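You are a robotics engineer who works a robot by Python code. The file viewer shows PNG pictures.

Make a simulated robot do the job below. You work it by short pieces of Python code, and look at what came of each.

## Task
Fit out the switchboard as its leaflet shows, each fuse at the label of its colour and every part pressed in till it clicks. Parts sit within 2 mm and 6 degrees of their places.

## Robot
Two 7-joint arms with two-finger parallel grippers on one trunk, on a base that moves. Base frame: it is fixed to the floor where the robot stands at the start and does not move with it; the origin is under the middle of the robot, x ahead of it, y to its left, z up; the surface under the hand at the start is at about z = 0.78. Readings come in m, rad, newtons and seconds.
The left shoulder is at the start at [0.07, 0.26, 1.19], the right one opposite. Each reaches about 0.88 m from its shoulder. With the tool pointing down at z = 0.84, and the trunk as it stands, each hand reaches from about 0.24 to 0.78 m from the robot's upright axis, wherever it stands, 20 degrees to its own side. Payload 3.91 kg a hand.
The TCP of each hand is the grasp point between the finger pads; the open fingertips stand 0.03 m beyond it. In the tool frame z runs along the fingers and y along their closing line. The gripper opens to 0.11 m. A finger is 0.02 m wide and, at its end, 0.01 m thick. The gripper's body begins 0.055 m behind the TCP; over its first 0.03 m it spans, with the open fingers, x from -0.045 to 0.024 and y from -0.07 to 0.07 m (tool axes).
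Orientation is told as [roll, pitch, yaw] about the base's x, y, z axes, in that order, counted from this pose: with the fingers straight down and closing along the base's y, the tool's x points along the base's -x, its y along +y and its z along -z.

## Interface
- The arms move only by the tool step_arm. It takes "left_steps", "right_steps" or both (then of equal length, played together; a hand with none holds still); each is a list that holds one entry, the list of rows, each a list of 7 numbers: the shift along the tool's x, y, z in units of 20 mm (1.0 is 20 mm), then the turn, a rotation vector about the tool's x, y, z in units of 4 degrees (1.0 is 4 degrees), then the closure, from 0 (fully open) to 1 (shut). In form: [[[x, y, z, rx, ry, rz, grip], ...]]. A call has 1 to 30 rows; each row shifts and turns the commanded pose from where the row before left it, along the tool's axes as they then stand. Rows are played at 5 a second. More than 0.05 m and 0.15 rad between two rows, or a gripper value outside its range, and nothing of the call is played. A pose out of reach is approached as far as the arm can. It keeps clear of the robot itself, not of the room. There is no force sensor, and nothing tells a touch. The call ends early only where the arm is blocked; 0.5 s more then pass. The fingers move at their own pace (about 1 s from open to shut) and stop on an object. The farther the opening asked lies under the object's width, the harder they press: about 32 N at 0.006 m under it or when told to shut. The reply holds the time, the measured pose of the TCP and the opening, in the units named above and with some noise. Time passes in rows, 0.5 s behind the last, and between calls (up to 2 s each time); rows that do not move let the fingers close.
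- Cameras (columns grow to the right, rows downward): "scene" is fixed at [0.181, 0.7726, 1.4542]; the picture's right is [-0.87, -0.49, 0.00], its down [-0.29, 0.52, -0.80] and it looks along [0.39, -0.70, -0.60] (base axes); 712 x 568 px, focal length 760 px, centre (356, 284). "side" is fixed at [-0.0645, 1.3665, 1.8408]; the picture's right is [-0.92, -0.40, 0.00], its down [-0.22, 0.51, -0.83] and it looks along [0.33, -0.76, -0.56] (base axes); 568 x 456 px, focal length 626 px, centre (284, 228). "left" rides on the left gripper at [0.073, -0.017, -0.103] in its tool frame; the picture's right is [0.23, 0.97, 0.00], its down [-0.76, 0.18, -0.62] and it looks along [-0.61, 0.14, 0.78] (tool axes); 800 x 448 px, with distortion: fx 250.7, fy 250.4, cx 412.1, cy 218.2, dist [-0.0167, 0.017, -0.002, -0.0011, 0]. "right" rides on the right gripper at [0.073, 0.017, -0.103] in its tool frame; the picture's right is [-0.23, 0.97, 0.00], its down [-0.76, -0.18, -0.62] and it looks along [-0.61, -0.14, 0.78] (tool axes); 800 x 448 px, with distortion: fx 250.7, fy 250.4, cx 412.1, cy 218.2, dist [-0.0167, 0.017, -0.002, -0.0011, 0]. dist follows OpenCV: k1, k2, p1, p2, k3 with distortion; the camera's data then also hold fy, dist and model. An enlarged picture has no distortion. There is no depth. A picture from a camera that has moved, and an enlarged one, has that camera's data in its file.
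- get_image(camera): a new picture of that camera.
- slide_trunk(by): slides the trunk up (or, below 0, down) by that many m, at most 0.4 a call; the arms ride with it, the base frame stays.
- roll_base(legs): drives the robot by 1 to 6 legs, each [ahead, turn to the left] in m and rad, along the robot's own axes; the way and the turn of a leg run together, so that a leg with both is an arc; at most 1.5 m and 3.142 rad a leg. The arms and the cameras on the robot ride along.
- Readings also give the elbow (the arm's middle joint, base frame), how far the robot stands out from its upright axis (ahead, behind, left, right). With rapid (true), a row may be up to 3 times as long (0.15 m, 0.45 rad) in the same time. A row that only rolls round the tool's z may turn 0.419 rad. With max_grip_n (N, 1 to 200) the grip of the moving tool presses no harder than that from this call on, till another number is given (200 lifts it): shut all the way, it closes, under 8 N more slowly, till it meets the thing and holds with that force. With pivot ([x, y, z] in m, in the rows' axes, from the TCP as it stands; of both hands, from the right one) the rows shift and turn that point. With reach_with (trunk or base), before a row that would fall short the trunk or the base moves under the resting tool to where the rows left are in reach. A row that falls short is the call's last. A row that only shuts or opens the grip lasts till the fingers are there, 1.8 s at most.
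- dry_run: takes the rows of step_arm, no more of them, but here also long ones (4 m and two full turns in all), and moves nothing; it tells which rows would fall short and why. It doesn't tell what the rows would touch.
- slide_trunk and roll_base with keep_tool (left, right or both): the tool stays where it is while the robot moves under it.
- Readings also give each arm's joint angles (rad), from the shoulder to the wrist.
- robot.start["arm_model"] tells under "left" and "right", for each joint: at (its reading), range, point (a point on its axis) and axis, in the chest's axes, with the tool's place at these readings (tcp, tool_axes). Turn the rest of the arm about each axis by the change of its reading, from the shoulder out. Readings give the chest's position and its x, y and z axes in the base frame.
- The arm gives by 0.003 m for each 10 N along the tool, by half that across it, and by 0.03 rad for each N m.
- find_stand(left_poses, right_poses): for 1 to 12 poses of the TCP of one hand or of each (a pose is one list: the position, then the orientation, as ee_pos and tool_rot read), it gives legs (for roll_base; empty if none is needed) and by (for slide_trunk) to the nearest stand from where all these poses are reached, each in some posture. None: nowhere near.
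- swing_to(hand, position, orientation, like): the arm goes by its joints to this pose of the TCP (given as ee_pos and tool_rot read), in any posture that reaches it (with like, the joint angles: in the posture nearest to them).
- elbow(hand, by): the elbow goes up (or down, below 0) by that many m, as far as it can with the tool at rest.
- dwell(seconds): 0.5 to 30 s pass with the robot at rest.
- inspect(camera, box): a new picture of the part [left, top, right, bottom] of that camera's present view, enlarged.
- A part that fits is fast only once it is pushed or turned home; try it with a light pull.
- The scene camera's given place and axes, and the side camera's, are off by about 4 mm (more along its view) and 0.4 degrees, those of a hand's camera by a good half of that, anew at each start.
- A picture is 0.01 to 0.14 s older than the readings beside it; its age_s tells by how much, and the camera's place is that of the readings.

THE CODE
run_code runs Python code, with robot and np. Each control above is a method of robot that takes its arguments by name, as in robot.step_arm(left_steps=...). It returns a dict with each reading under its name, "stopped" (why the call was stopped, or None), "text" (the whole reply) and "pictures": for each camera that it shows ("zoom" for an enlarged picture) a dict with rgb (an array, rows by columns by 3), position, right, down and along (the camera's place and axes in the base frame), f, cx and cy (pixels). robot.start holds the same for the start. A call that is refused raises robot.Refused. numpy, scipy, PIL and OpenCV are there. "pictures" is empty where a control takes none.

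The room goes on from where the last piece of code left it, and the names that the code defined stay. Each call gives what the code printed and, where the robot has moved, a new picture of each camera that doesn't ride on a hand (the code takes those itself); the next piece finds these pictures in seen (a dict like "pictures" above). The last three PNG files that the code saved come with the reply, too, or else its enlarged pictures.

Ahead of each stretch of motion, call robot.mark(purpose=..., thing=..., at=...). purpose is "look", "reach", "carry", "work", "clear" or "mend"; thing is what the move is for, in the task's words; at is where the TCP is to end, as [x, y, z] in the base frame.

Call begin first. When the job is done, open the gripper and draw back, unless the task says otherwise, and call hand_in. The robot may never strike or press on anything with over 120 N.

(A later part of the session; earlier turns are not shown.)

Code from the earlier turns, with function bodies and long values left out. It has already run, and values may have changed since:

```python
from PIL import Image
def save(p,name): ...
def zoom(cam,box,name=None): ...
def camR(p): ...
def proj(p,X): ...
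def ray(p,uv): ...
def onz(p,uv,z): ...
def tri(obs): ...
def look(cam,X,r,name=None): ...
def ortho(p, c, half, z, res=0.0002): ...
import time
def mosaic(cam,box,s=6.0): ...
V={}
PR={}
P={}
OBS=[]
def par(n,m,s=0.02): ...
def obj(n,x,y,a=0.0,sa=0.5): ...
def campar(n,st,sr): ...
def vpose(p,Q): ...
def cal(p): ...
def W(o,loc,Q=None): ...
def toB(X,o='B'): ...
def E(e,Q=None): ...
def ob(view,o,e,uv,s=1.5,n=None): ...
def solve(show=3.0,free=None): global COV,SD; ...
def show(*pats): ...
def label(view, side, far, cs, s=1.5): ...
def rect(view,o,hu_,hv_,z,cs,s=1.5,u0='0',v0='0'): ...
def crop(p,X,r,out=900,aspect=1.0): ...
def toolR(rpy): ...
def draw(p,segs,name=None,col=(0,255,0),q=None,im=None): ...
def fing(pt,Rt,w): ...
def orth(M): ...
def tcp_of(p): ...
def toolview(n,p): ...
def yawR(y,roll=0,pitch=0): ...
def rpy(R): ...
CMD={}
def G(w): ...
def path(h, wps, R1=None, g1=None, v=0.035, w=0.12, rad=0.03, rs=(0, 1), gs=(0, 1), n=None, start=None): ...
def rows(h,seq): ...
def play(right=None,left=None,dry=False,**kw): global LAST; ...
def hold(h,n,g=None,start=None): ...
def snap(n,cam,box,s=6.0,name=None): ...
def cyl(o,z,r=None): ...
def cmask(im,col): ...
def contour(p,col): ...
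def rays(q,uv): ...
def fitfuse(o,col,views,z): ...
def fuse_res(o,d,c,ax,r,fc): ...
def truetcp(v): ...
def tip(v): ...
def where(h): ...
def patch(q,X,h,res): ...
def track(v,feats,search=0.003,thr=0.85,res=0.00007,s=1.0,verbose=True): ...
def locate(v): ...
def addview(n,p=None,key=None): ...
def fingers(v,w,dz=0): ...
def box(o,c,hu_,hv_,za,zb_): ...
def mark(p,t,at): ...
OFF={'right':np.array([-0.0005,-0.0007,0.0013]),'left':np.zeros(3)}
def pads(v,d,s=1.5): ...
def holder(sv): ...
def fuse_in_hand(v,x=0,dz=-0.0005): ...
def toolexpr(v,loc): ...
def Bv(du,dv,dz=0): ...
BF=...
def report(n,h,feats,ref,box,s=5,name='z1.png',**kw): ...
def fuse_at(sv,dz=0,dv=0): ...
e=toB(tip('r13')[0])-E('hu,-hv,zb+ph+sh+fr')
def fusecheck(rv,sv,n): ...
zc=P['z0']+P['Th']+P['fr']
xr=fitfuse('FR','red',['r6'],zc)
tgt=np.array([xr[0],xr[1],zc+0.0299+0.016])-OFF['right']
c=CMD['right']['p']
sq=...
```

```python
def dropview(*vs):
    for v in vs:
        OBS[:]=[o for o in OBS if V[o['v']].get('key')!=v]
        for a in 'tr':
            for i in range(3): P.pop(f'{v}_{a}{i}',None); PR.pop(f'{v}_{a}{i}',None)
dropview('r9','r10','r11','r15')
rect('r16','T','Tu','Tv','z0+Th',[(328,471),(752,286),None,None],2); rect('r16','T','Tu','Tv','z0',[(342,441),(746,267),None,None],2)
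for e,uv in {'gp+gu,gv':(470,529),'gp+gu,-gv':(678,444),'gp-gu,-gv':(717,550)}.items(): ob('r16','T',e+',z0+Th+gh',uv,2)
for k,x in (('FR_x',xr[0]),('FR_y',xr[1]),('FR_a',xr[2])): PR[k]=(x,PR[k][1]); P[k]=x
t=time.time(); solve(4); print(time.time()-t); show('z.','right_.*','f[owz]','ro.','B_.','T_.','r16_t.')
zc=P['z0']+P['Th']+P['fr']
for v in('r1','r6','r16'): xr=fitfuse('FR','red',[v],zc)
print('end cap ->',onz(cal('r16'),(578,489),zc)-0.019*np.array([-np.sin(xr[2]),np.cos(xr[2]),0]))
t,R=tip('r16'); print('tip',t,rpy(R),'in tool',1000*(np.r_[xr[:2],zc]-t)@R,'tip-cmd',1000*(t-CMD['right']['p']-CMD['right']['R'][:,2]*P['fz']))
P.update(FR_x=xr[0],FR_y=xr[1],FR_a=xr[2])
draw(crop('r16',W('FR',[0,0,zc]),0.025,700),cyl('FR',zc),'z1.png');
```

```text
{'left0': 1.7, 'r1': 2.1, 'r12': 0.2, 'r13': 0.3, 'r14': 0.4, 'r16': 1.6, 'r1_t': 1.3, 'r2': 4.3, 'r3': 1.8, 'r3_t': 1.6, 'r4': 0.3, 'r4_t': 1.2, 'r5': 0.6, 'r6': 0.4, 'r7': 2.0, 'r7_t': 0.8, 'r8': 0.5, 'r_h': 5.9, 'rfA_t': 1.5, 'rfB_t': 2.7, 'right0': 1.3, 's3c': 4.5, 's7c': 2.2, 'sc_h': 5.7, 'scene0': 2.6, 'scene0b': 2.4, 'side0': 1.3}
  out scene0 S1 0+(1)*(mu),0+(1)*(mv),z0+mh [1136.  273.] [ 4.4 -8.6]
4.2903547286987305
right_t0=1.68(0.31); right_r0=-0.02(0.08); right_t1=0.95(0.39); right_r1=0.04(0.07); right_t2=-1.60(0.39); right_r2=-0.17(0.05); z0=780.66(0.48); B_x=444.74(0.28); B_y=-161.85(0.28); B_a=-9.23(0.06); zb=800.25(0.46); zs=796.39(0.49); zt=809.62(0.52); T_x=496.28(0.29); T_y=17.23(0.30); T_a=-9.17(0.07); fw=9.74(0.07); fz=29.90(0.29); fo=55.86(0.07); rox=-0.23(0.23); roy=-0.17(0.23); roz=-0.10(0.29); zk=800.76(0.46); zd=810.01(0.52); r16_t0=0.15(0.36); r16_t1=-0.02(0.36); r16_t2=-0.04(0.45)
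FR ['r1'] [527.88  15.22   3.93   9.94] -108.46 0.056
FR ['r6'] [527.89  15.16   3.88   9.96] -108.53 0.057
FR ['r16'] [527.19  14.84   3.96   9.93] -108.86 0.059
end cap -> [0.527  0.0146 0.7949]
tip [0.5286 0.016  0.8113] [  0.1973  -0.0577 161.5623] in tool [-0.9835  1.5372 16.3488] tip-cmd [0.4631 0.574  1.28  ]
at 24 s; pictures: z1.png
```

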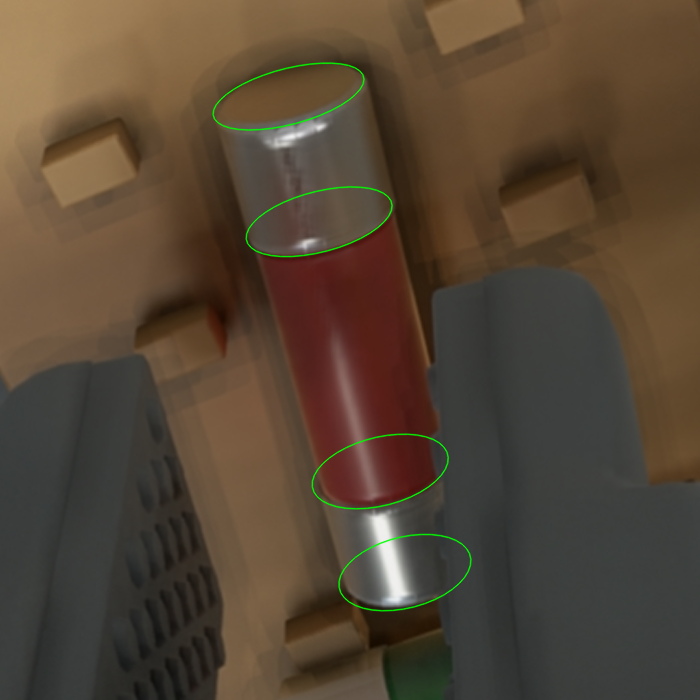

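```python
best=None
for dz in(0,0.0005,0.001,0.0015):
    a=fitfuse('FR','red',['r6'],zc+dz); b=fitfuse('FR','red',['r16'],zc+dz); e=np.linalg.norm(a[:2]-b[:2]); print(dz,e)
    if best is None or e<best[0]: best=(e,dz,(a+b)/2)
xr=best[2]; print(best)
want=np.array([xr[0],xr[1],P['z0']+P['Th']+0.0045]); t,R=tip('r16'); d=want-t; print(1000*d)
c=CMD['right']['p']
play(right=path('right',[c+d*[1,1,0.4],c+d],yawR(np.degrees(xr[2])+270-0.1),n=4))
TF2=[('T',e+',z0+Th+gh','r16',0.0035) for e in('gp+gu,gv','gp+gu,-gv')]+[('T',f'Tu,{s}*Tv,z0+Th','r16',0.003) for s in(1,-1)]+[('T','0.032,-Tv,z0+Th','r16',0.003)][:0]
snap('r17','right',[290,40,540,230],5,'z1.png'); track('r17',TF2); locate('r17'); t,R=tip('r17'); print('want in tool',1000*(want-t)@R,rpy(R))
```

```text
FR ['r6'] [527.89  15.16   3.88   9.96] -108.62 0.058
FR ['r16'] [527.19  14.84   3.96   9.93] -108.88 0.055
0 0.0007677141754129681
FR ['r6'] [527.57  14.94   3.85   9.91] -108.41 0.05
FR ['r16'] [527.41  14.71   3.94   9.89] -108.84 0.053
0.0005 0.0002823706971254974
FR ['r6'] [527.26  14.68   3.85   9.88] -108.64 0.058
FR ['r16'] [527.63  14.57   3.93   9.86] -108.88 0.058
0.001 0.0003928215030002197
FR ['r6'] [526.96  14.45   3.83   9.85] -108.53 0.053
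FR ['r16'] [527.86  14.44   3.92   9.82] -108.84 0.056
0.0015 0.0009035117781682397
(np.float64(0.0002823706971254974), 0.0005, array([ 0.5275,  0.0148, -1.8959,  0.0039,  0.0099]))
[ -1.1539  -1.2087 -16.9924]
t=25.3 right n=4 cmd=[0.527  0.0143 0.8229] [  0.    0.  161.3] err(mm)=[-0.3 -1.5  0.6] rot=[  0.2   0.  161.6] w=0.0173 q=[1.667, -0.162, -2.189, 1.323, -0.974, 0.241, 0.278]
r17 tcp [0.527  0.0137 0.8245] err [ 0.02 -0.51  1.63] rpy [  0.26   0.08 161.65]
r17 tracked 4 of 4 shift [-0.24  0.44  0.  ] sd [0.06 0.04 0.  ]
r17 pose fix [ 0.21 -0.39 -0.11 -0.12  0.   -0.39] rms 0.44
want in tool [-0.0641 -1.4418  0.3272] [  0.2632   0.0784 161.6271]
at 25 s; pictures: scene, side, z1.png
```

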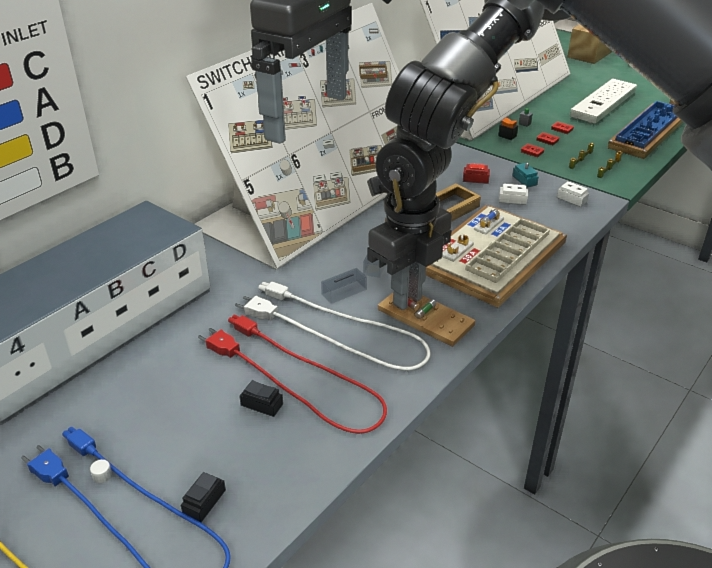

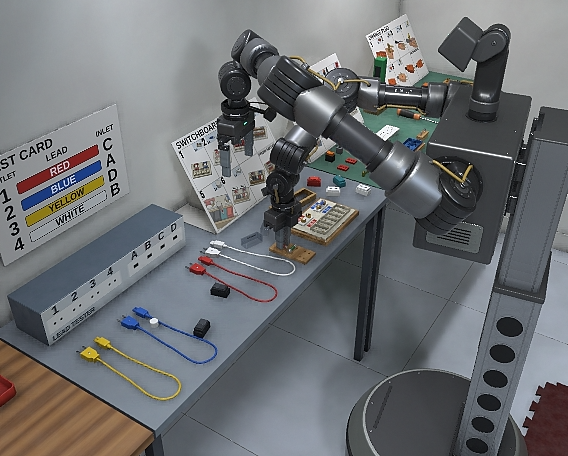

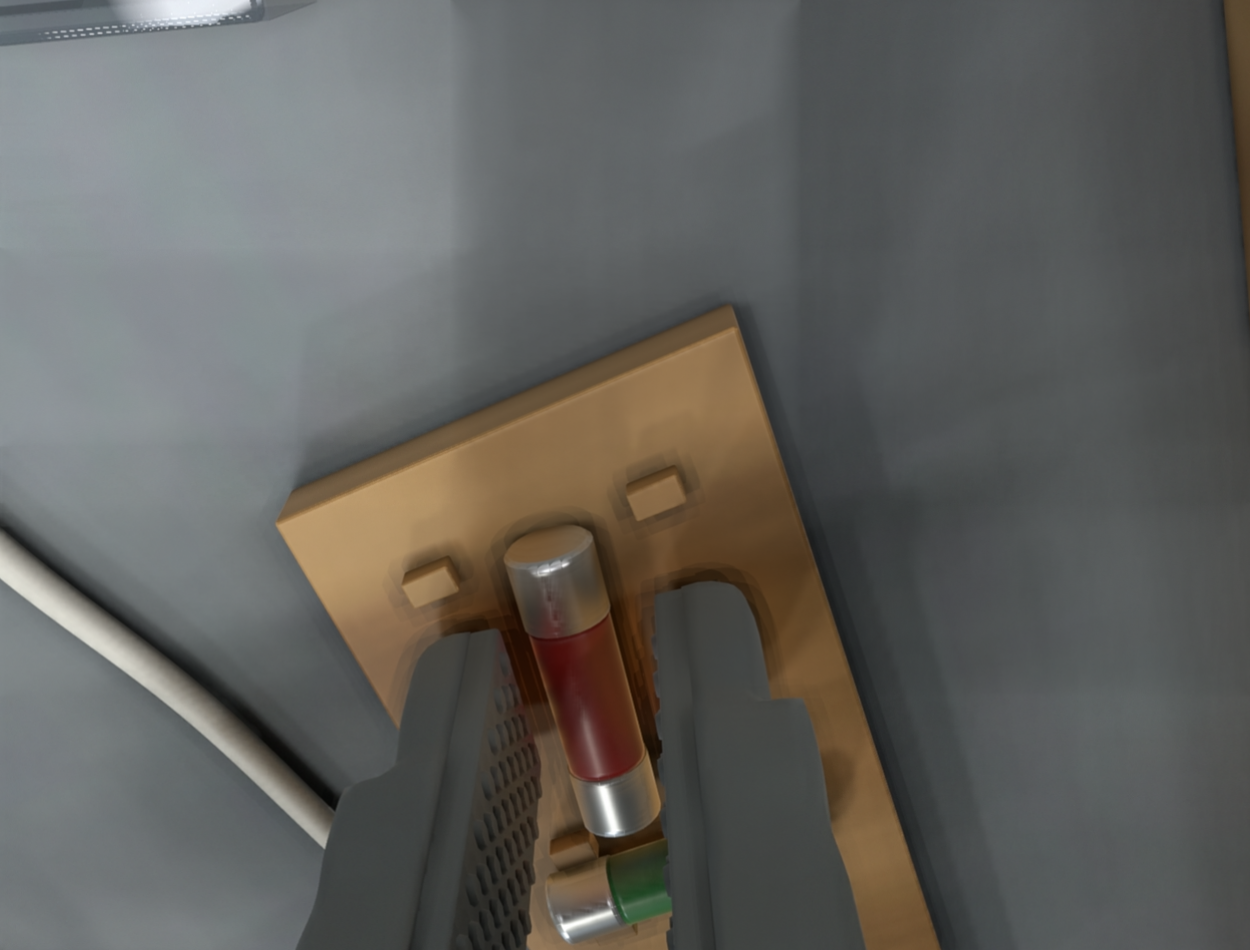

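```python
c=CMD['right']['p']; sq=path('right',[c+CMD['right']['R']@np.array([0,-0.0005,0.0003])],n=1); sq+=hold('right',1,start=sq[-1])+hold('right',1,g=1.0,start=sq[-1])
r=play(right=sq,max_grip_n=25)
HB=W('B',E('hu,-hv,zb+ph+sh+fr')); HR=W('B',E('hu,hv,zb+ph+sh+fr')); ya=np.degrees(P['B_a'])
assert 0.0085<r['right_grip_width']<0.0105
tgt=HR+[0,0,0.0299+0.011]-np.array([0,-0.0001,0.0012]); c=CMD['right']['p']
mark('carry','red fuse',HR+[0,0,0.029])
play(right=path('right',[[c[0],c[1],0.872],[tgt[0],tgt[1],0.874],tgt],yawR(ya+90),v=0.03,rad=0.03,rs=(0.08,0.9),w=0.14))
snap('r18','right',[280,0,600,235],5,'z1.png');
```

```text
t=27.3 right n=3 cmd=[0.5272 0.0147 0.8226] [  0.    0.  161.3] err(mm)=[-0.9 -2.   0.7] rot=[  0.    0.1 161.1] w=0.0094 q=[1.667, -0.161, -2.185, 1.325, -0.974, 0.234, 0.288]
t=30.8 right n=15 cmd=[ 0.5126 -0.1263  0.8546] [ 0.   0.  80.8] err(mm)=[-0.9 -1.  -1.2] rot=[-0.2 -0.1 80.9] w=0.0094 q=[1.655, 0.272, -1.963, 1.695, -1.192, 0.033, 1.573]
r18 tcp [ 0.5116 -0.126   0.8546] err [-0.99  0.3  -0.03] rpy [-0.01 -0.12 80.93]
at 31 s; pictures: scene, side, z1.png
```

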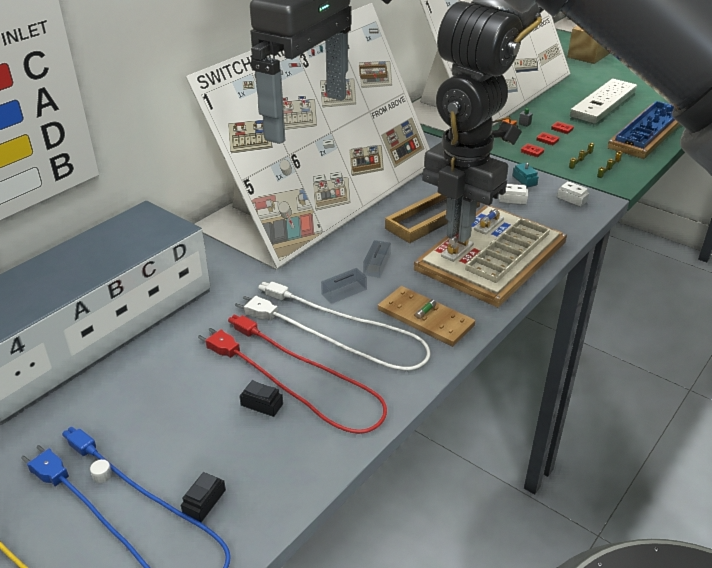

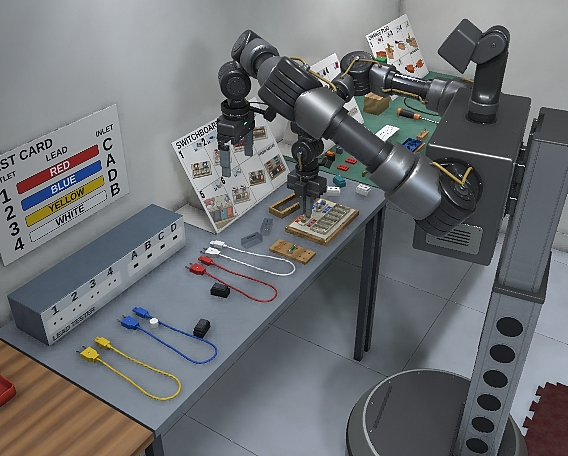

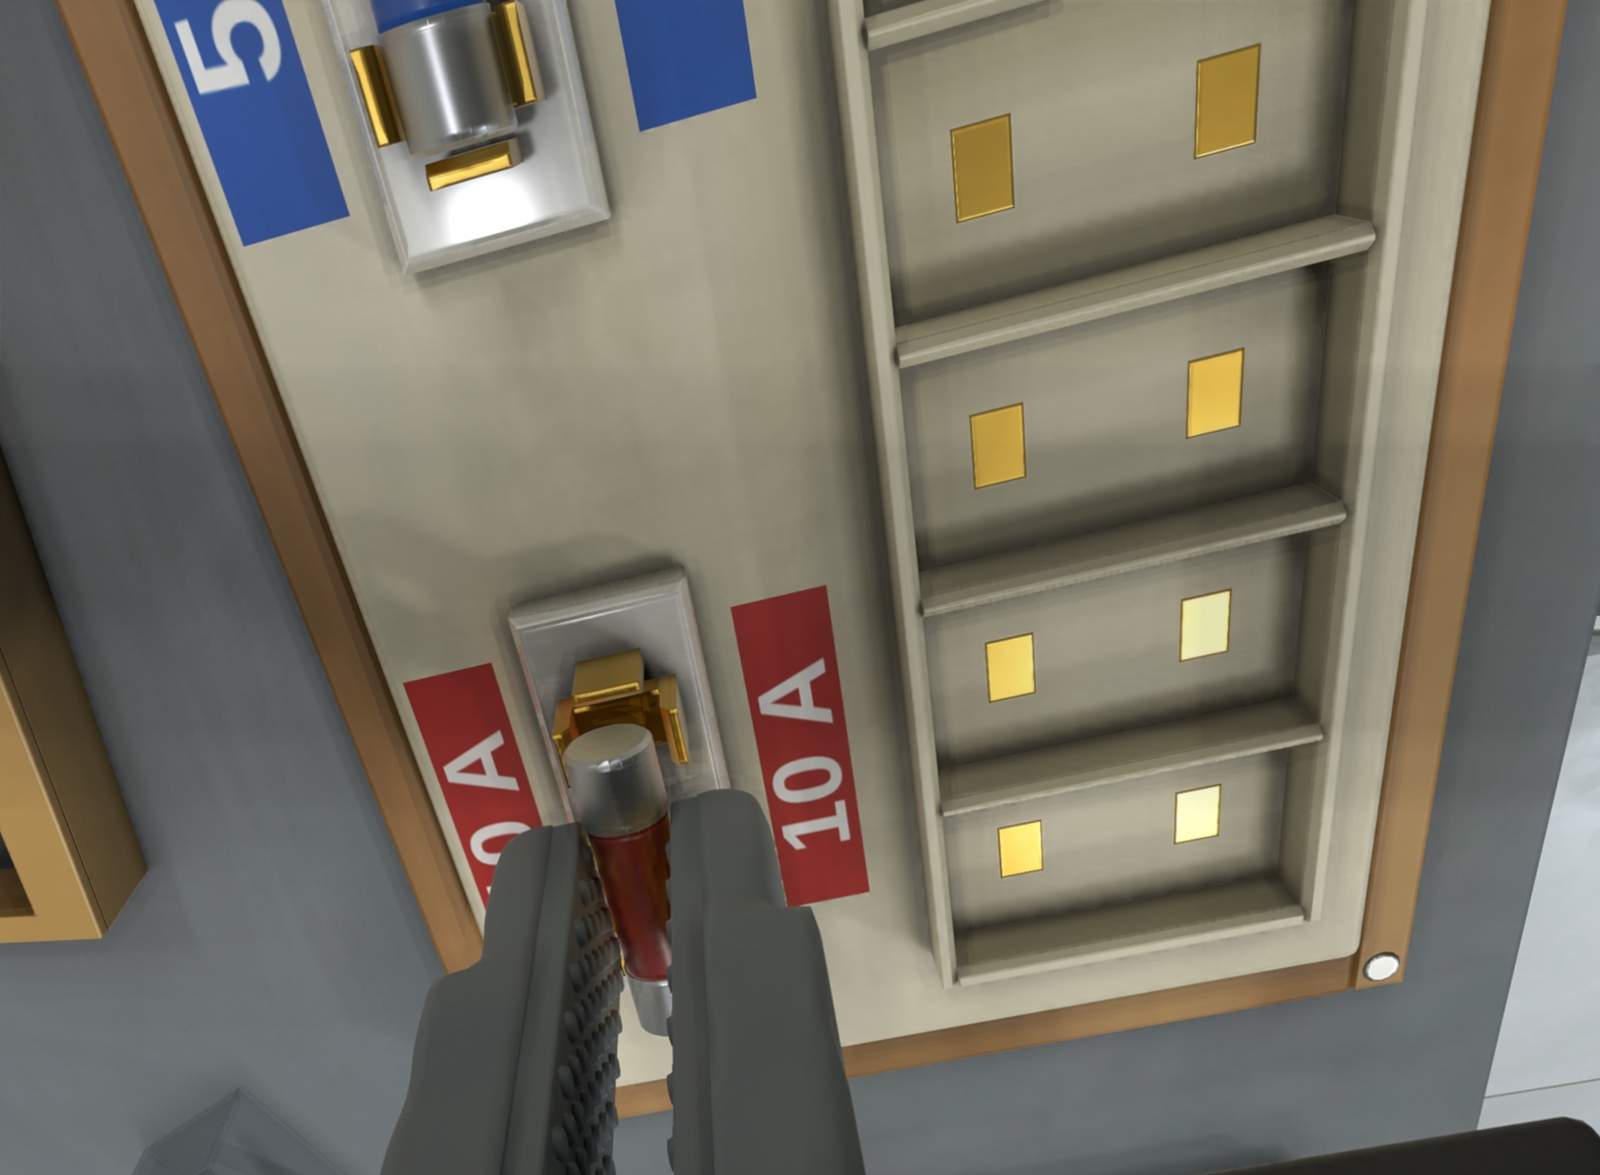

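```python
v='r18'
label(v,1,-1,[None,(731,606),(826,585),(870,892)]); label(v,1,1,[None,(403,682),(491,662),None]); label(v,-1,-1,[(640,132),None,None,(757,98)]); label(v,-1,1,[(243,246),None,None,(350,215)])
pads(v,{2:[(982,168),(1228,101)],3:[(998,446),(1215,393)],4:[(1011,667),(1206,625)],5:[(1020,848),(1198,813)]})
for i,(a,b) in enumerate([((899,358),(1375,239)),((924,611),(1345,515)),((943,811),(1322,735))]):
    ob(v,'B',f'du,({i})*pit,zd',a,2.5); ob(v,'B',f'-du,({i})*pit,zd',b,2.5)
rect(v,'B','tu','tv','zt',[(946,989),None,None,(1318,921)],2)
ob(v,'B','hu+eu,hv-ev,zb+ph',(577,663),2); ob(v,'B','hu-eu,hv-ev,zb+ph',(640,648),2); ob(v,'B','hu-cu,hv-cv2,zb+ph',(676,674),2); ob(v,'B','hu-cu,hv-cv1,zb+ph+ch',(689,762),2)
ob(v,'B','hu+eu,-hv+ev,zb+ph+eh',(431,191),3); ob(v,'B','hu-eu,-hv+ev,zb+ph+eh',(512,168),3); ob(v,'B','hu+cu,-hv+cv2,zb+ph+ch',(378,147),3); ob(v,'B','hu-cu,-hv+cv2,zb+ph+ch',(537,100),3)
rect(v,'F','fu','fv','z0+fh',[None,None,None,(101,938)],2); rect(v,'F','fu','fv','z0',[None,None,None,(148,868)],2); rect(v,'F','fiu','fiv','z0+fh',[None,None,None,(34,915)],2)
solve(4); show('z.','right_.*','B_.','h[uv]','pit','t[uv]','c.*','e.','sh','ph','r18_t.')
print('screw',proj(cal(v),W('B',E('su0-su,sv,zs'))))
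toolview('r18_t','r18'); t,R=tip(v); print('tip-holder',1000*(toB(t)-E('hu,hv,zb+ph+sh+fr')), rpy(R)-[0,0,np.degrees(P['B_a'])+90],'tip-cmd',1000*(t-CMD['right']['p']-CMD['right']['R'][:,2]*P['fz']))
print('fuse centre in tool',1000*(onz(cal('r18_t'),(609,744),P['roz']+P['iz'])-[0.019+P['rox'],P['roy'],P['roz']]))
```

```text
{'left0': 1.7, 'r1': 2.1, 'r12': 0.3, 'r13': 0.4, 'r14': 0.5, 'r16': 1.6, 'r17': 0.6, 'r18': 1.9, 'r1_t': 1.3, 'r2': 5.0, 'r3': 1.8, 'r3_t': 1.6, 'r4': 0.2, 'r4_t': 1.2, 'r5': 0.6, 'r6': 0.3, 'r7': 1.8, 'r7_t': 0.8, 'r8': 0.5, 'r_h': 6.0, 'rfA_t': 1.4, 'rfB_t': 2.5, 'right0': 1.2, 's3c': 4.3, 's7c': 2.1, 'sc_h': 5.7, 'scene0': 2.8, 'scene0b': 2.4, 'side0': 1.3}
  out scene0 S1 0+(1)*(mu),0+(1)*(mv),z0+mh [1136.  273.] [ 4.4 -8.6]
right_t0=1.77(0.29); right_r0=-0.03(0.07); right_t1=0.90(0.37); right_r1=0.02(0.06); right_t2=-1.51(0.39); right_r2=-0.18(0.05); z0=780.71(0.47); B_x=444.68(0.26); B_y=-161.84(0.26); B_a=-9.21(0.06); zb=800.32(0.45); hu=61.24(0.08); hv=45.96(0.06); zs=796.44(0.49); tu=25.57(0.09); tv=80.29(0.13); zt=810.00(0.49); ph=5.70(0.12); cu=7.48(0.05); cv1=10.57(0.08); cv2=17.33(0.08); ch=10.92(0.13); sh=3.78(0.13); ciu=5.55(0.10); ev=21.37(0.10); eu=4.00(0.09); eh=11.13(0.26); pit=26.43(0.04); zk=800.58(0.46); zd=809.93(0.49); r18_t0=0.95(0.19); r18_t1=-0.43(0.19); r18_t2=0.38(0.23)
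screw [[1378.9317  964.0446]]
tip-holder [ 0.2659  0.1583 10.1943] [ 0.0067 -0.1243  0.0647] tip-cmd [0.1374 0.1233 0.451 ]
fuse centre in tool [-0.3643  0.33   28.8138]
at 31 s; pictures: none, as the robot has not moved
```

```python
BF=[('B',f'hu+({f})*lo+({a})*lh,-hv+({b})*lw,zb','r7',0.0025) for f,a,b in[(-1,1,-1),(-1,-1,-1),(1,1,-1),(1,-1,-1)]]+[('B',f'({a})*ku,({i-2.5})*pit,zk','r7' if i<3 else 'r18',0.0045) for i in range(6) for a in(1,-1)]
BF+=[('B',f'hu+({f})*lo+({a})*lh,({s})*hv+({b})*lw,zb','r18',0.0025) for s,f,a,b in[(-1,-1,1,1),(-1,-1,-1,1),(-1,1,1,1),(-1,1,-1,1),(1,-1,1,-1),(1,-1,-1,-1),(1,-1,-1,1),(1,1,1,-1),(1,1,-1,-1)]]
c=CMD['right']['p']; d=Bv(0,-0.0002,-0.0113-0.0042); mark('work','red fuse',c+d+[0,0,0.0042])
play(right=path('right',[c+d*[1,1,0.2],c+d],n=8))
report('r19','right',BF,E('hu,hv,zb+ph+sh+fr'),[300,50,560,220],name=None); fusecheck('r19',1,'s19')
```

```text
t=32.9 right n=8 cmd=[ 0.5126 -0.1265  0.8391] [ 0.   0.  80.8] err(mm)=[-0.7 -1.2  4. ] rot=[-0.1  0.2 80.9] w=0.0094 q=[1.63, 0.267, -1.97, 1.672, -1.183, 0.019, 1.557]
r19 tcp [ 0.5125 -0.1264  0.844 ] err [-0.13  0.12  4.95] rpy [-0.03 -0.03 80.92]
r19 tracked 11 of 25 shift [0.18 0.09 0.  ] sd [0.08 0.05 0.  ]
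r19 pose fix [-0.18  0.04 -0.33  0.02  0.14 -0.39] rms 0.13
tip-ref (u,v,z mm) [-0.04  0.15 -1.03] rpy [-0.02 -0.03 90.11] tip-cmd [-0.13  0.36  4.73]
at 33 s; pictures: scene, side, z1.png
```

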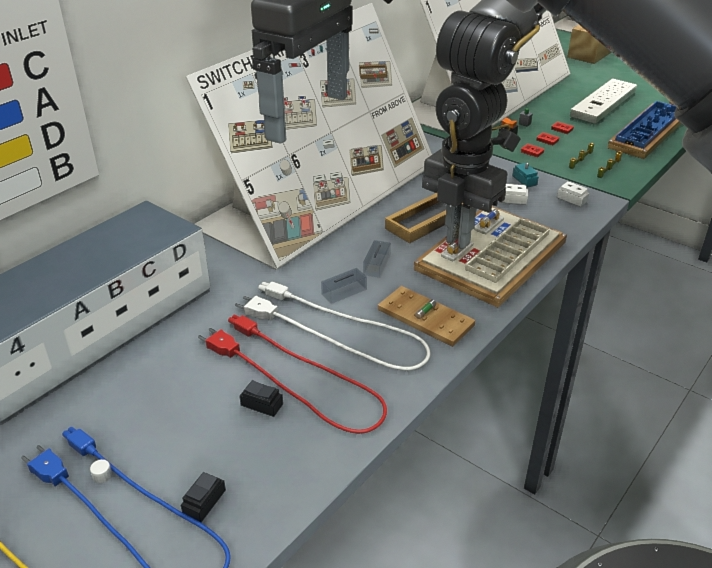

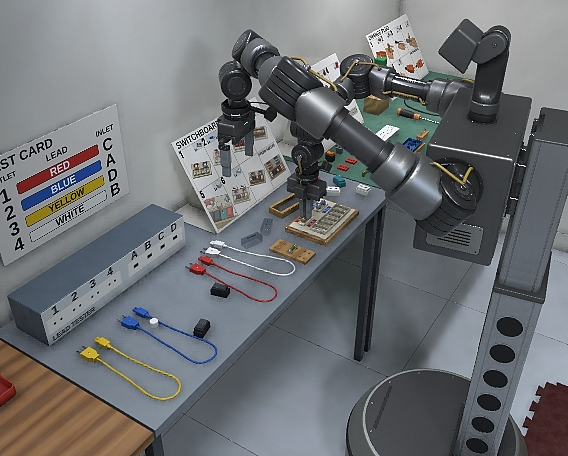

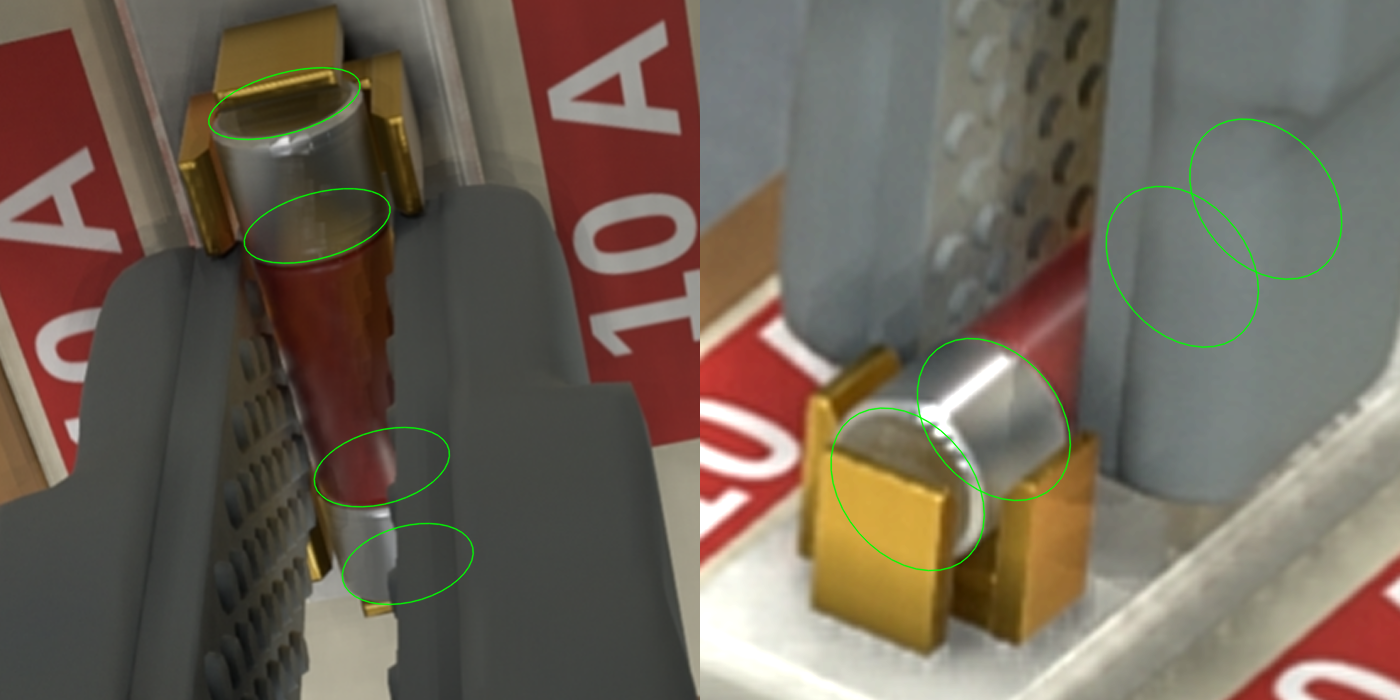

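```python
c=CMD['right']['p']; play(right=path('right',[c+[0,0,0.0054]],n=3))
report('r20','right',BF,E('hu,hv,zb+ph+sh+fr'),[300,50,560,220],name=None); fusecheck('r20',1,'s20')
```

```text
t=34.4 right n=3 cmd=[ 0.5126 -0.1265  0.8445] [ 0.   0.  80.8] err(mm)=[ 0.3 -2.2 -1. ] rot=[-0.2 -0.2 81. ] w=0.0094 q=[1.634, 0.276, -1.965, 1.686, -1.183, 0.016, 1.56]
r20 tcp [ 0.5124 -0.127   0.8454] err [-0.22 -0.52  0.96] rpy [-0.09 -0.17 80.95]
r20 tracked 11 of 25 shift [0.17 0.16 0.  ] sd [0.3  0.28 0.  ]
r20 pose fix [-0.22  0.47 -1.39 -0.38  0.15 -0.79] rms 0.49
tip-ref (u,v,z mm) [-0.1  -0.03 -0.69] rpy [-0.08 -0.15 90.11] tip-cmd [-0.22  0.2  -0.33]
at 34 s; pictures: scene, side, z1.png
```

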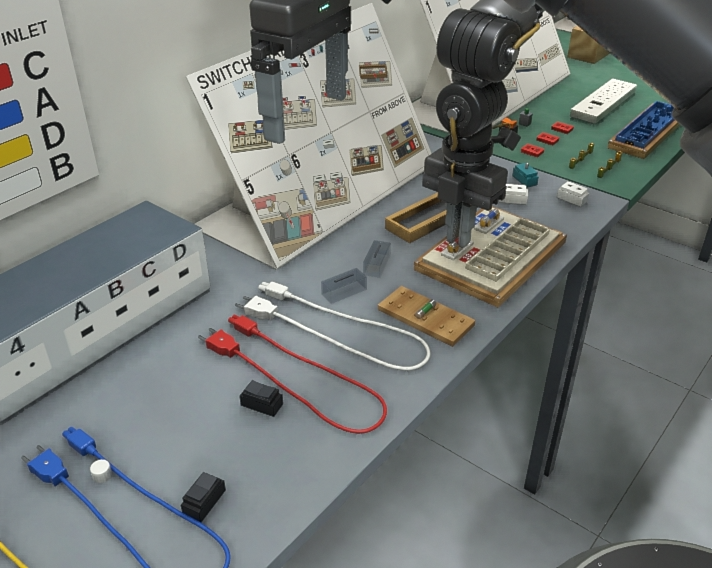

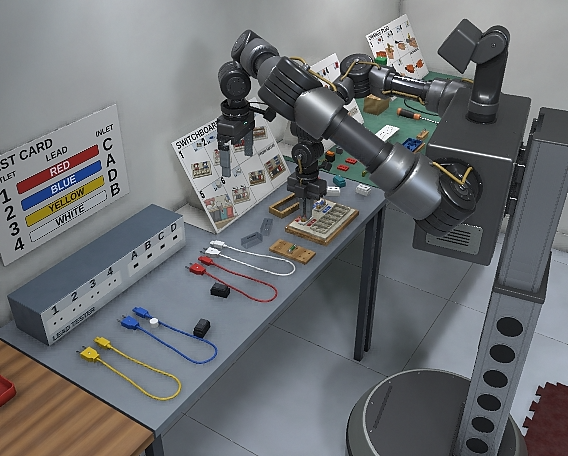

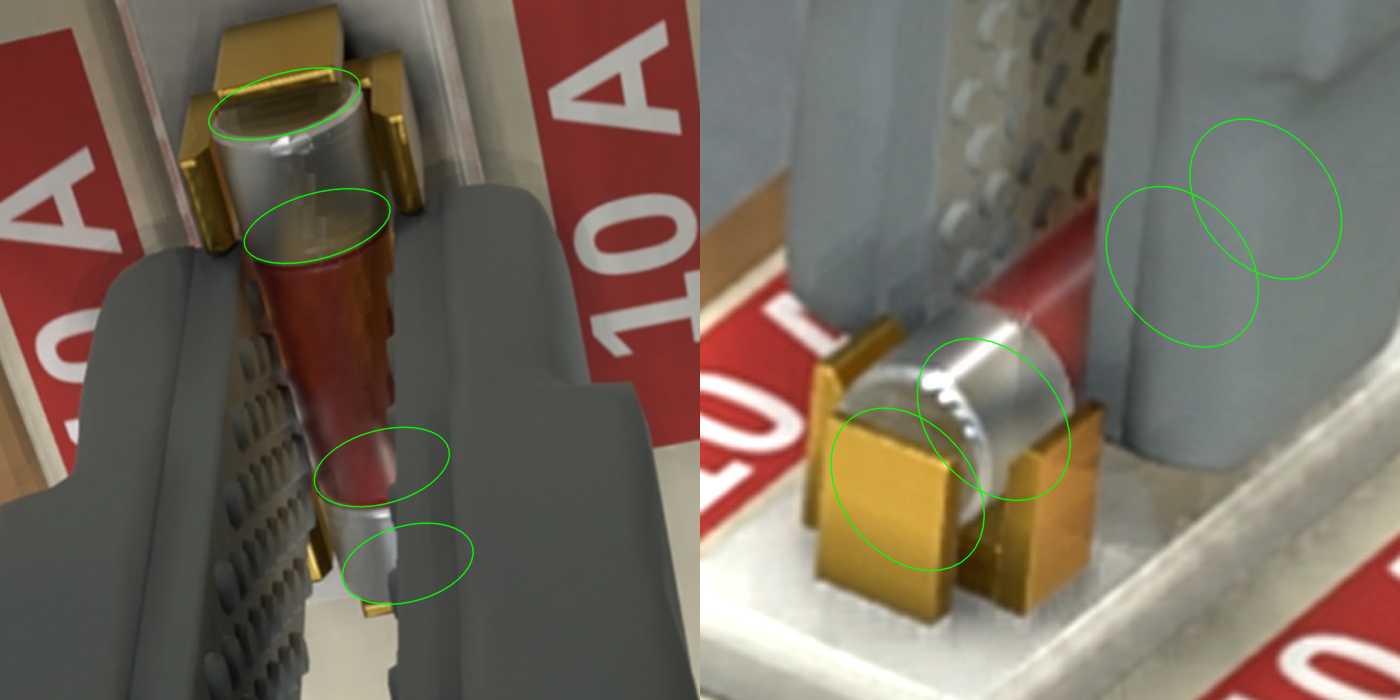

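```python
dropview('r20')
c=CMD['right']['p']; mark('clear','red fuse',c+[0,0,0.03])
sq=path('right',[c-[0,0,0.0025]],n=2); sq+=hold('right',1,g=G(0.017),start=sq[-1]); play(right=sq)
OFF['right']=np.array([0,0,0.0011])
def modtop(o,h): return W(o,[0,0,P['z0']+h])
tgt=modtop('S1',0.017+0.022)+[0,0,0.0299]-OFF['right']; c=CMD['right']['p']
mark('reach','white socket',tgt-[0,0,0.022])
play(right=path('right',[[c[0],c[1],0.878],[tgt[0],tgt[1],0.878],tgt],yawR(np.degrees(P['S1_a'])+90),G(0.05),rad=0.03,rs=(0.1,0.9),gs=(0.12,0.7)))
snap('r21','right',[220,0,600,235],5,'z1.png');
```

```text
t=35.6 right n=3 cmd=[ 0.5126 -0.1265  0.842 ] [ 0.   0.  80.8] err(mm)=[-0.5 -1.2  0.8] rot=[-0.1 -0.2 81. ] w=0.0171 q=[1.627, 0.274, -1.967, 1.681, -1.182, 0.012, 1.557]
t=38.0 right n=10 cmd=[ 0.501  -0.34    0.8485] [  0.    0.  109.6] err(mm)=[ 0.5 -2.2  1.9] rot=[  0.1  -0.1 109.6] w=0.0503 q=[1.74, 0.752, -2.142, 1.799, -1.101, 0.023, 0.675]
r21 tcp [ 0.5012 -0.3408  0.8516] err [ 0.14 -0.83  3.05] rpy [  0.12   0.08 109.53]
at 38 s; pictures: scene, side, z1.png
```

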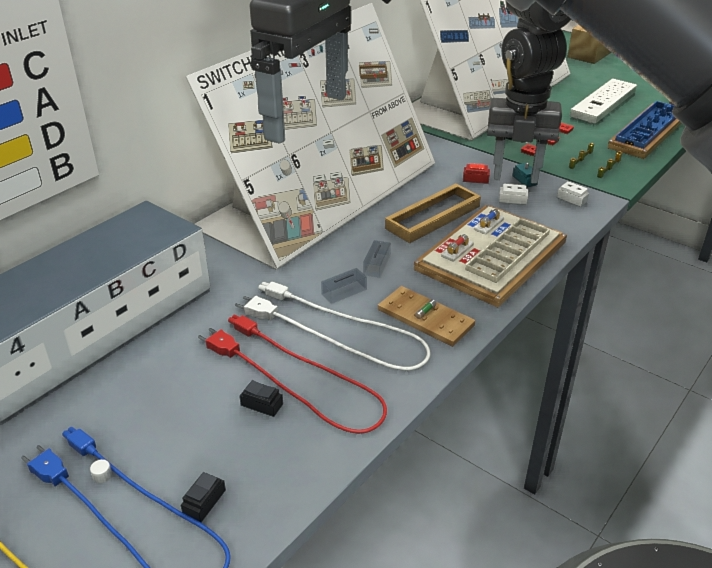

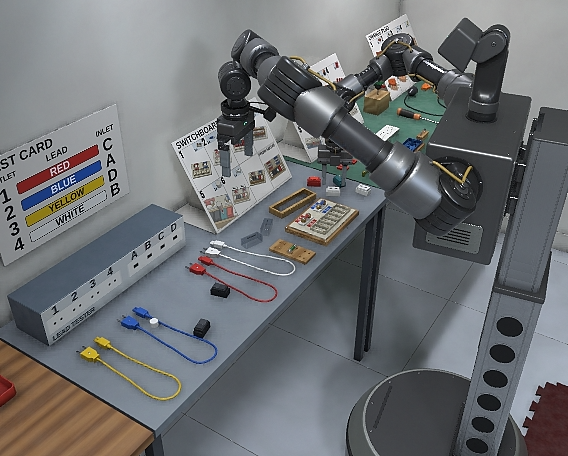

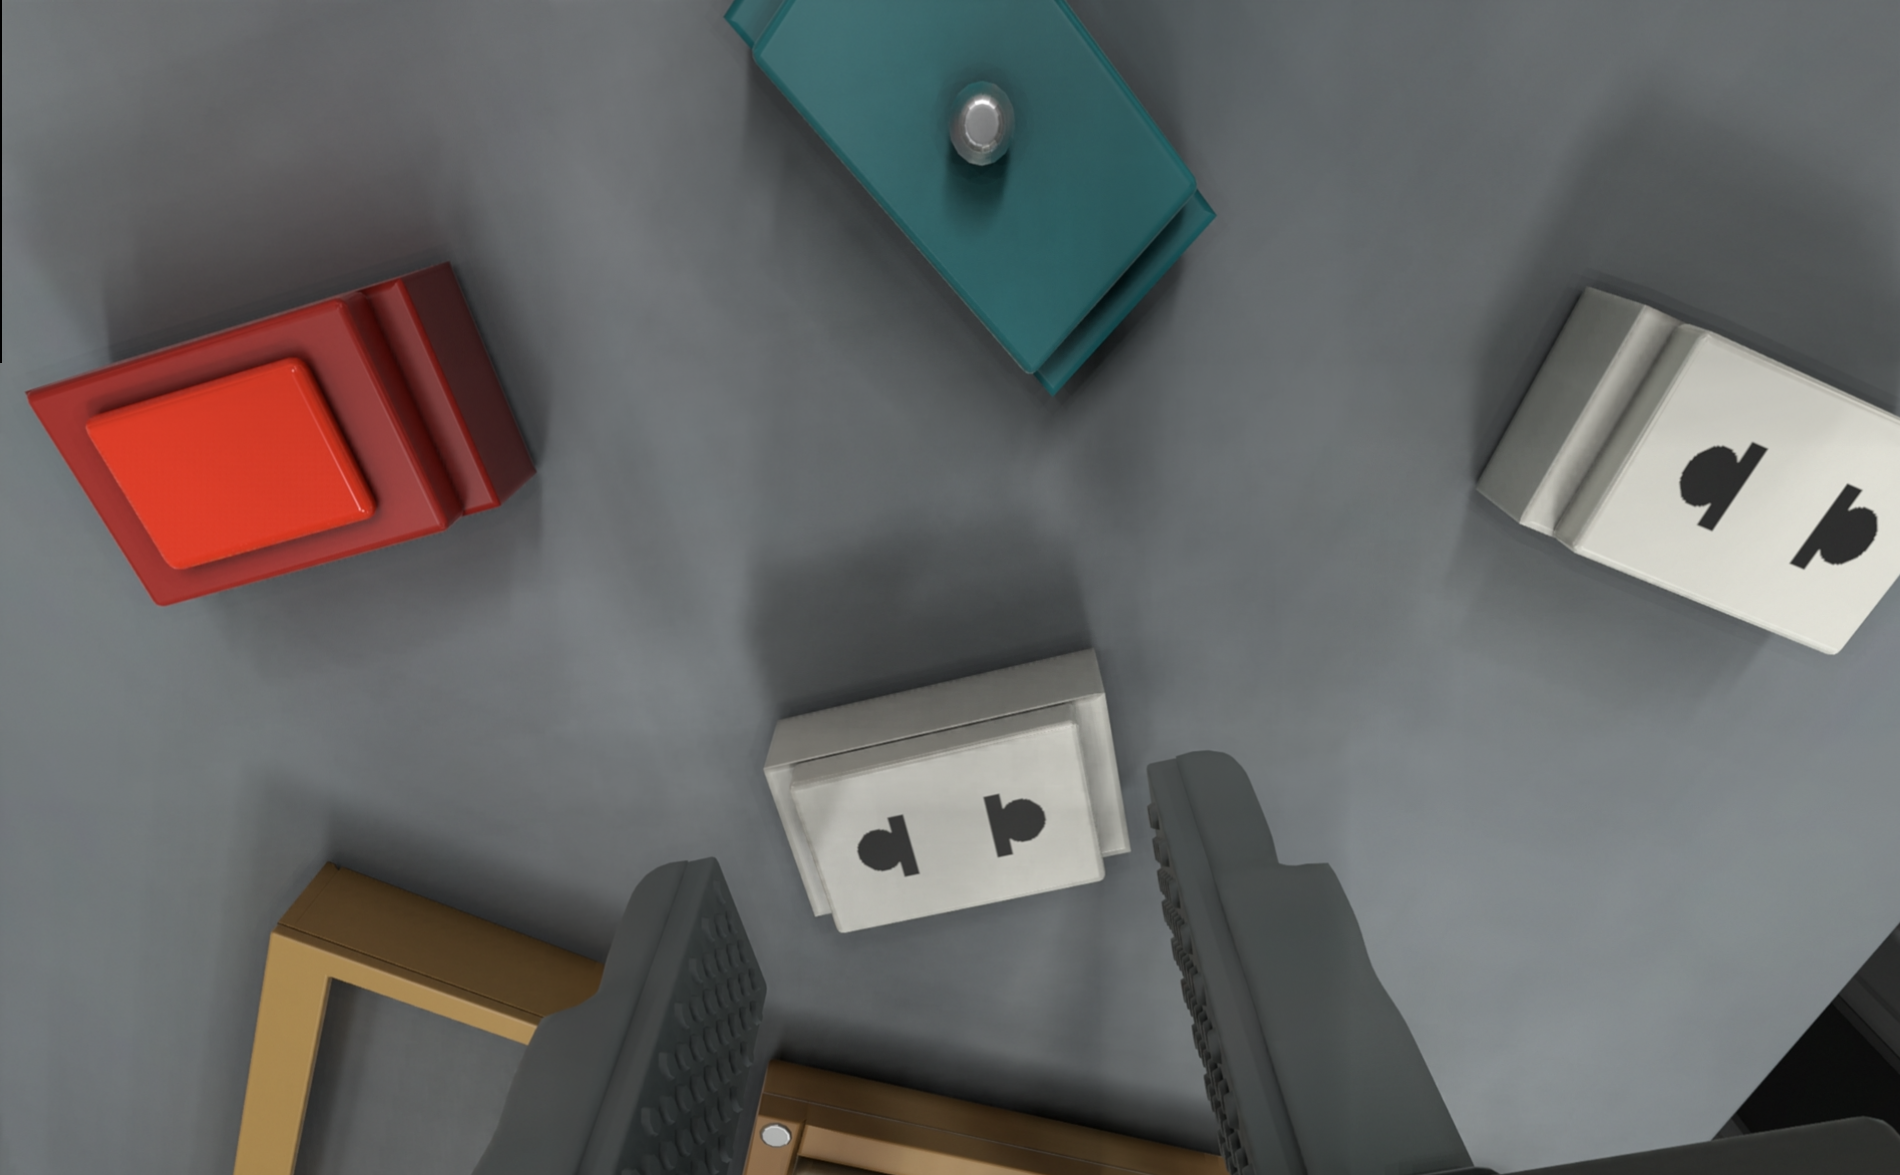

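```python
v='r21'
def module(v,o,bot=[None]*4,sho=[None]*4,top=[None]*4,s=2):
    rect(v,o,'mu','mv','z0',bot,s); rect(v,o,'mu','mv','z0+mh',sho,s); rect(v,o,'mu2','mv2','z0+mh2',top,s*1.3)
module(v,'S1',[None,(778,718),(1093,648),None],[(815,916),(764,768),(1105,692),(1131,852)],[(839,934),(791,788),(1076,722),(1105,880)])
module(v,'RL',[None,None,(449,261),(537,472)],[None,None,(404,281),(499,505)],[(159,607),(25,392),(342,300),(447,530)])
module(v,'D',sho=[(724,17),None,(1217,215),(1053,397)],top=[(751,55),None,(1198,185),(1030,376)]); ob(v,'D','0,0,z0+sph',(982,123),2)
module(v,'S2',[(1477,488),(1587,287),None,None],[(1520,522),(1647,305),None,None],[(1574,550),(1707,332),None,(1835,657)])
rect(v,'F','fu','fv','z0+fh',[None,(273,931),None,None],2); rect(v,'F','fu','fv','z0',[None,(330,862),None,None],2); rect(v,'F','fiu','fiv','z0+fh',[None,(329,977),None,None],2)
rect(v,'B','su','sv','zs',[None,(776,1135),None,None],2,u0='su0')
toolview('r21_t',v); par('w21',0.02515,0.0001)
ob('r21_t','W','rox+fw,roy-w21+0.055-fo,roz+fz',(716,857),2); ob('r21_t','W','rox+fw,roy+w21-0.055+fo,roz+fz',(1147,764),2); ob('r21_t','W','rox-fw,roy-w21+0.055-fo,roz+fz',(767,992),2)
OBS[:]=[o for o in OBS if not(o['v']=='scene0' and o['o'] in('RL','S1') and o['e'].endswith('z0+mh') and '(1)*(mv)' in o['e'])]
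solve(3.5); show('z0','right_.*','m.*','(S1|S2|RL|D|F)_.','sph','r21_t.')
def tipinfo(v,h):
    t,R=tip(v); print('tip',t,rpy(R).round(2),'tip-cmd',(1000*(t-CMD[h]['p']-CMD[h]['R'][:,2]*P['fz'])).round(2)); return t,R
t,R=tipinfo(v,'right'); print('S1 shoulder centre in tool',1000*(modtop('S1',P['mh'])-t)@R)
```

```text
{'left0': 1.7, 'r1': 2.3, 'r12': 0.3, 'r13': 0.5, 'r14': 0.5, 'r16': 1.7, 'r17': 0.6, 'r18': 1.9, 'r19': 0.2, 'r1_t': 1.3, 'r2': 5.2, 'r21': 1.7, 'r21_t': 1.9, 'r3': 1.8, 'r3_t': 1.6, 'r4': 0.2, 'r4_t': 1.4, 'r5': 0.6, 'r6': 0.3, 'r7': 1.8, 'r7_t': 0.7, 'r8': 0.5, 'r_h': 6.0, 'rfA_t': 1.8, 'rfB_t': 2.1, 'right0': 1.3, 's3c': 4.7, 's7c': 2.0, 'sc_h': 5.7, 'scene0': 2.7, 'scene0b': 2.1, 'side0': 1.3}
right_t0=1.77(0.28); right_r0=-0.06(0.07); right_t1=0.71(0.36); right_r1=0.01(0.06); right_t2=-1.45(0.38); right_r2=-0.16(0.05); z0=780.89(0.46); F_x=595.64(0.30); F_y=-223.46(0.30); F_a=-19.07(0.08); mu=22.93(0.06); mv=11.53(0.05); mh=16.57(0.18); mu2=18.71(0.08); mv2=11.37(0.07); mh2=23.61(0.20); RL_x=583.07(0.38); RL_y=-375.12(0.40); RL_a=19.72(0.24); S1_x=500.72(0.33); S1_y=-339.46(0.36); S1_a=19.56(0.23); S2_x=413.09(0.38); S2_y=-390.14(0.42); S2_a=-12.80(0.29); D_x=506.04(0.38); D_y=-413.93(0.42); D_a=-37.69(0.21); sph=33.06(0.62); r21_t0=0.31(0.28); r21_t1=-0.36(0.33); r21_t2=-0.93(0.27)
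tip [ 0.5015 -0.341   0.8208] [  0.09   0.07 109.56] tip-cmd [ 0.48 -1.03  2.2 ]
S1 shoulder centre in tool [-1.7782  0.174  23.3448]
at 38 s; pictures: none, as the robot has not moved
```

```python
def tipcmd(h): return CMD[h]['p']+CMD[h]['R'][:,2]*P['fz']
def grasp(h,v,want,yaw,force=32,n=5,blend=0.7):
    t,R=tip(v); off=blend*(t-tipcmd(h))+(1-blend)*OFF[h]; R1=yawR(yaw); pc=want-off-R1[:,2]*P['fz']; c=CMD[h]['p']; d=pc-c
    sq=path(h,[c+d*[1,1,0.4],pc],R1,n=n); sq+=hold(h,1,start=sq[-1])+hold(h,1,g=1.0,start=sq[-1])
    return play(**{h:sq},max_grip_n=force)
def slot(i,z): return W('B',[0,(i-2.5)*P['pit'],z])
YB={'right':90,'left':-90}
def carry(h,tipt,yaw,ztip=0.865,rad=0.025,v=0.035,**kw):
    c=CMD[h]['p']; R1=yawR(yaw); tgt=tipt-OFF[h]-R1[:,2]*P['fz']; z=ztip+P['fz']
    return play(**{h:path(h,[[c[0],c[1],z],[tgt[0],tgt[1],z],tgt],R1,rad=rad,v=v,**({'rs':(0.12,0.88)}|kw))})
r=grasp('right','r21',modtop('S1',P['mh']+0.0013),np.degrees(P['S1_a'])+90)
assert 0.035<r['right_grip_width']<0.040
mark('carry','white socket',slot(5,P['zb']+0.048))
carry('right',slot(5,P['zt']+0.004+0.018),np.degrees(P['B_a'])+90,ztip=0.862)
snap('r22','right',[200,0,520,235],5,'z1.png');
```

```text
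t=40.2 right n=7 cmd=[ 0.5004 -0.3387  0.8268] [  0.    0.  109.6] err(mm)=[-0.1 -2.3 -0.1] rot=[  0.1  -0.1 109.6] w=0.0448 q=[1.686, 0.74, -2.145, 1.768, -1.068, -0.007, 0.661]
Traceback (most recent call last):
  File "code47", line 13, in <module>
    assert 0.035<r['right_grip_width']<0.040
           ^^^^^^^^^^^^^^^^^^^^^^^^^^^^^^^^^
AssertionError
at 40 s; pictures: scene, side
```

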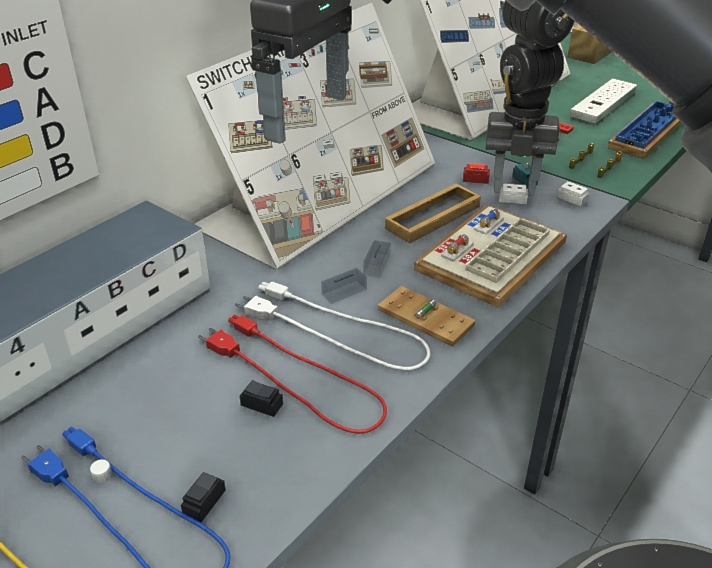

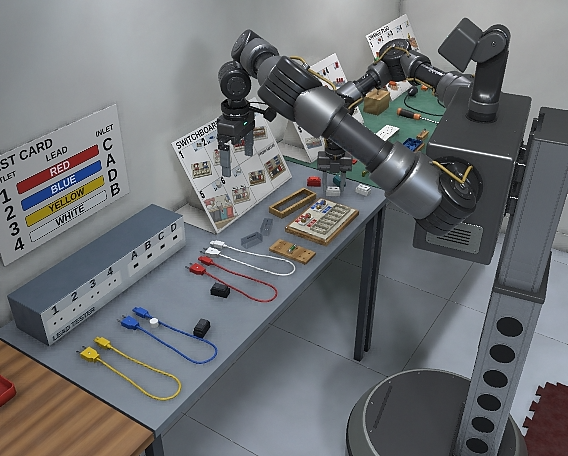

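```python
snap('r22','right',[220,0,600,235],5)
MF=[('RL',f'({a})*mu2,({b})*mv2,z0+mh2','r21',0.002) for a,b in[(1,1),(1,-1),(-1,1)]]+[('S2','0.008,0,z0+mh2','r21',0.006),('S2','-0.008,0,z0+mh2','r21',0.005),('D','-mu,mv,z0+mh','r21',0.002),('D','-mu,-mv,z0+mh','r21',0.002),('F','fu,-fv,z0+fh','r21',0.002),('F','fiu,-fiv,z0+fh','r21',0.002)]
track('r22',MF); locate('r22'); t,R=tipinfo('r22','right'); print('S1 shoulder centre in tool',1000*(modtop('S1',P['mh'])-t)@R)
save(crop('r22',modtop('S1',0.016),0.03,600,1.5),'z1.png')
```

```text
r22 tcp [ 0.5006 -0.3401  0.8272] err [ 0.26 -1.41  0.39] rpy [  0.1   -0.01 109.45]
r22 tracked 5 of 9 shift [-0.35 -0.01  0.  ] sd [0.09 0.04 0.  ]
r22 pose fix [ 0.36  0.03 -0.13 -0.01 -0.12  0.8 ] rms 0.27
tip [ 0.501  -0.3399  0.7972] [  0.1   -0.01 109.5 ] tip-cmd [ 0.64 -1.19  0.35]
S1 shoulder centre in tool [-0.538   0.1285 -0.2251]
at 40 s; pictures: z1.png
```

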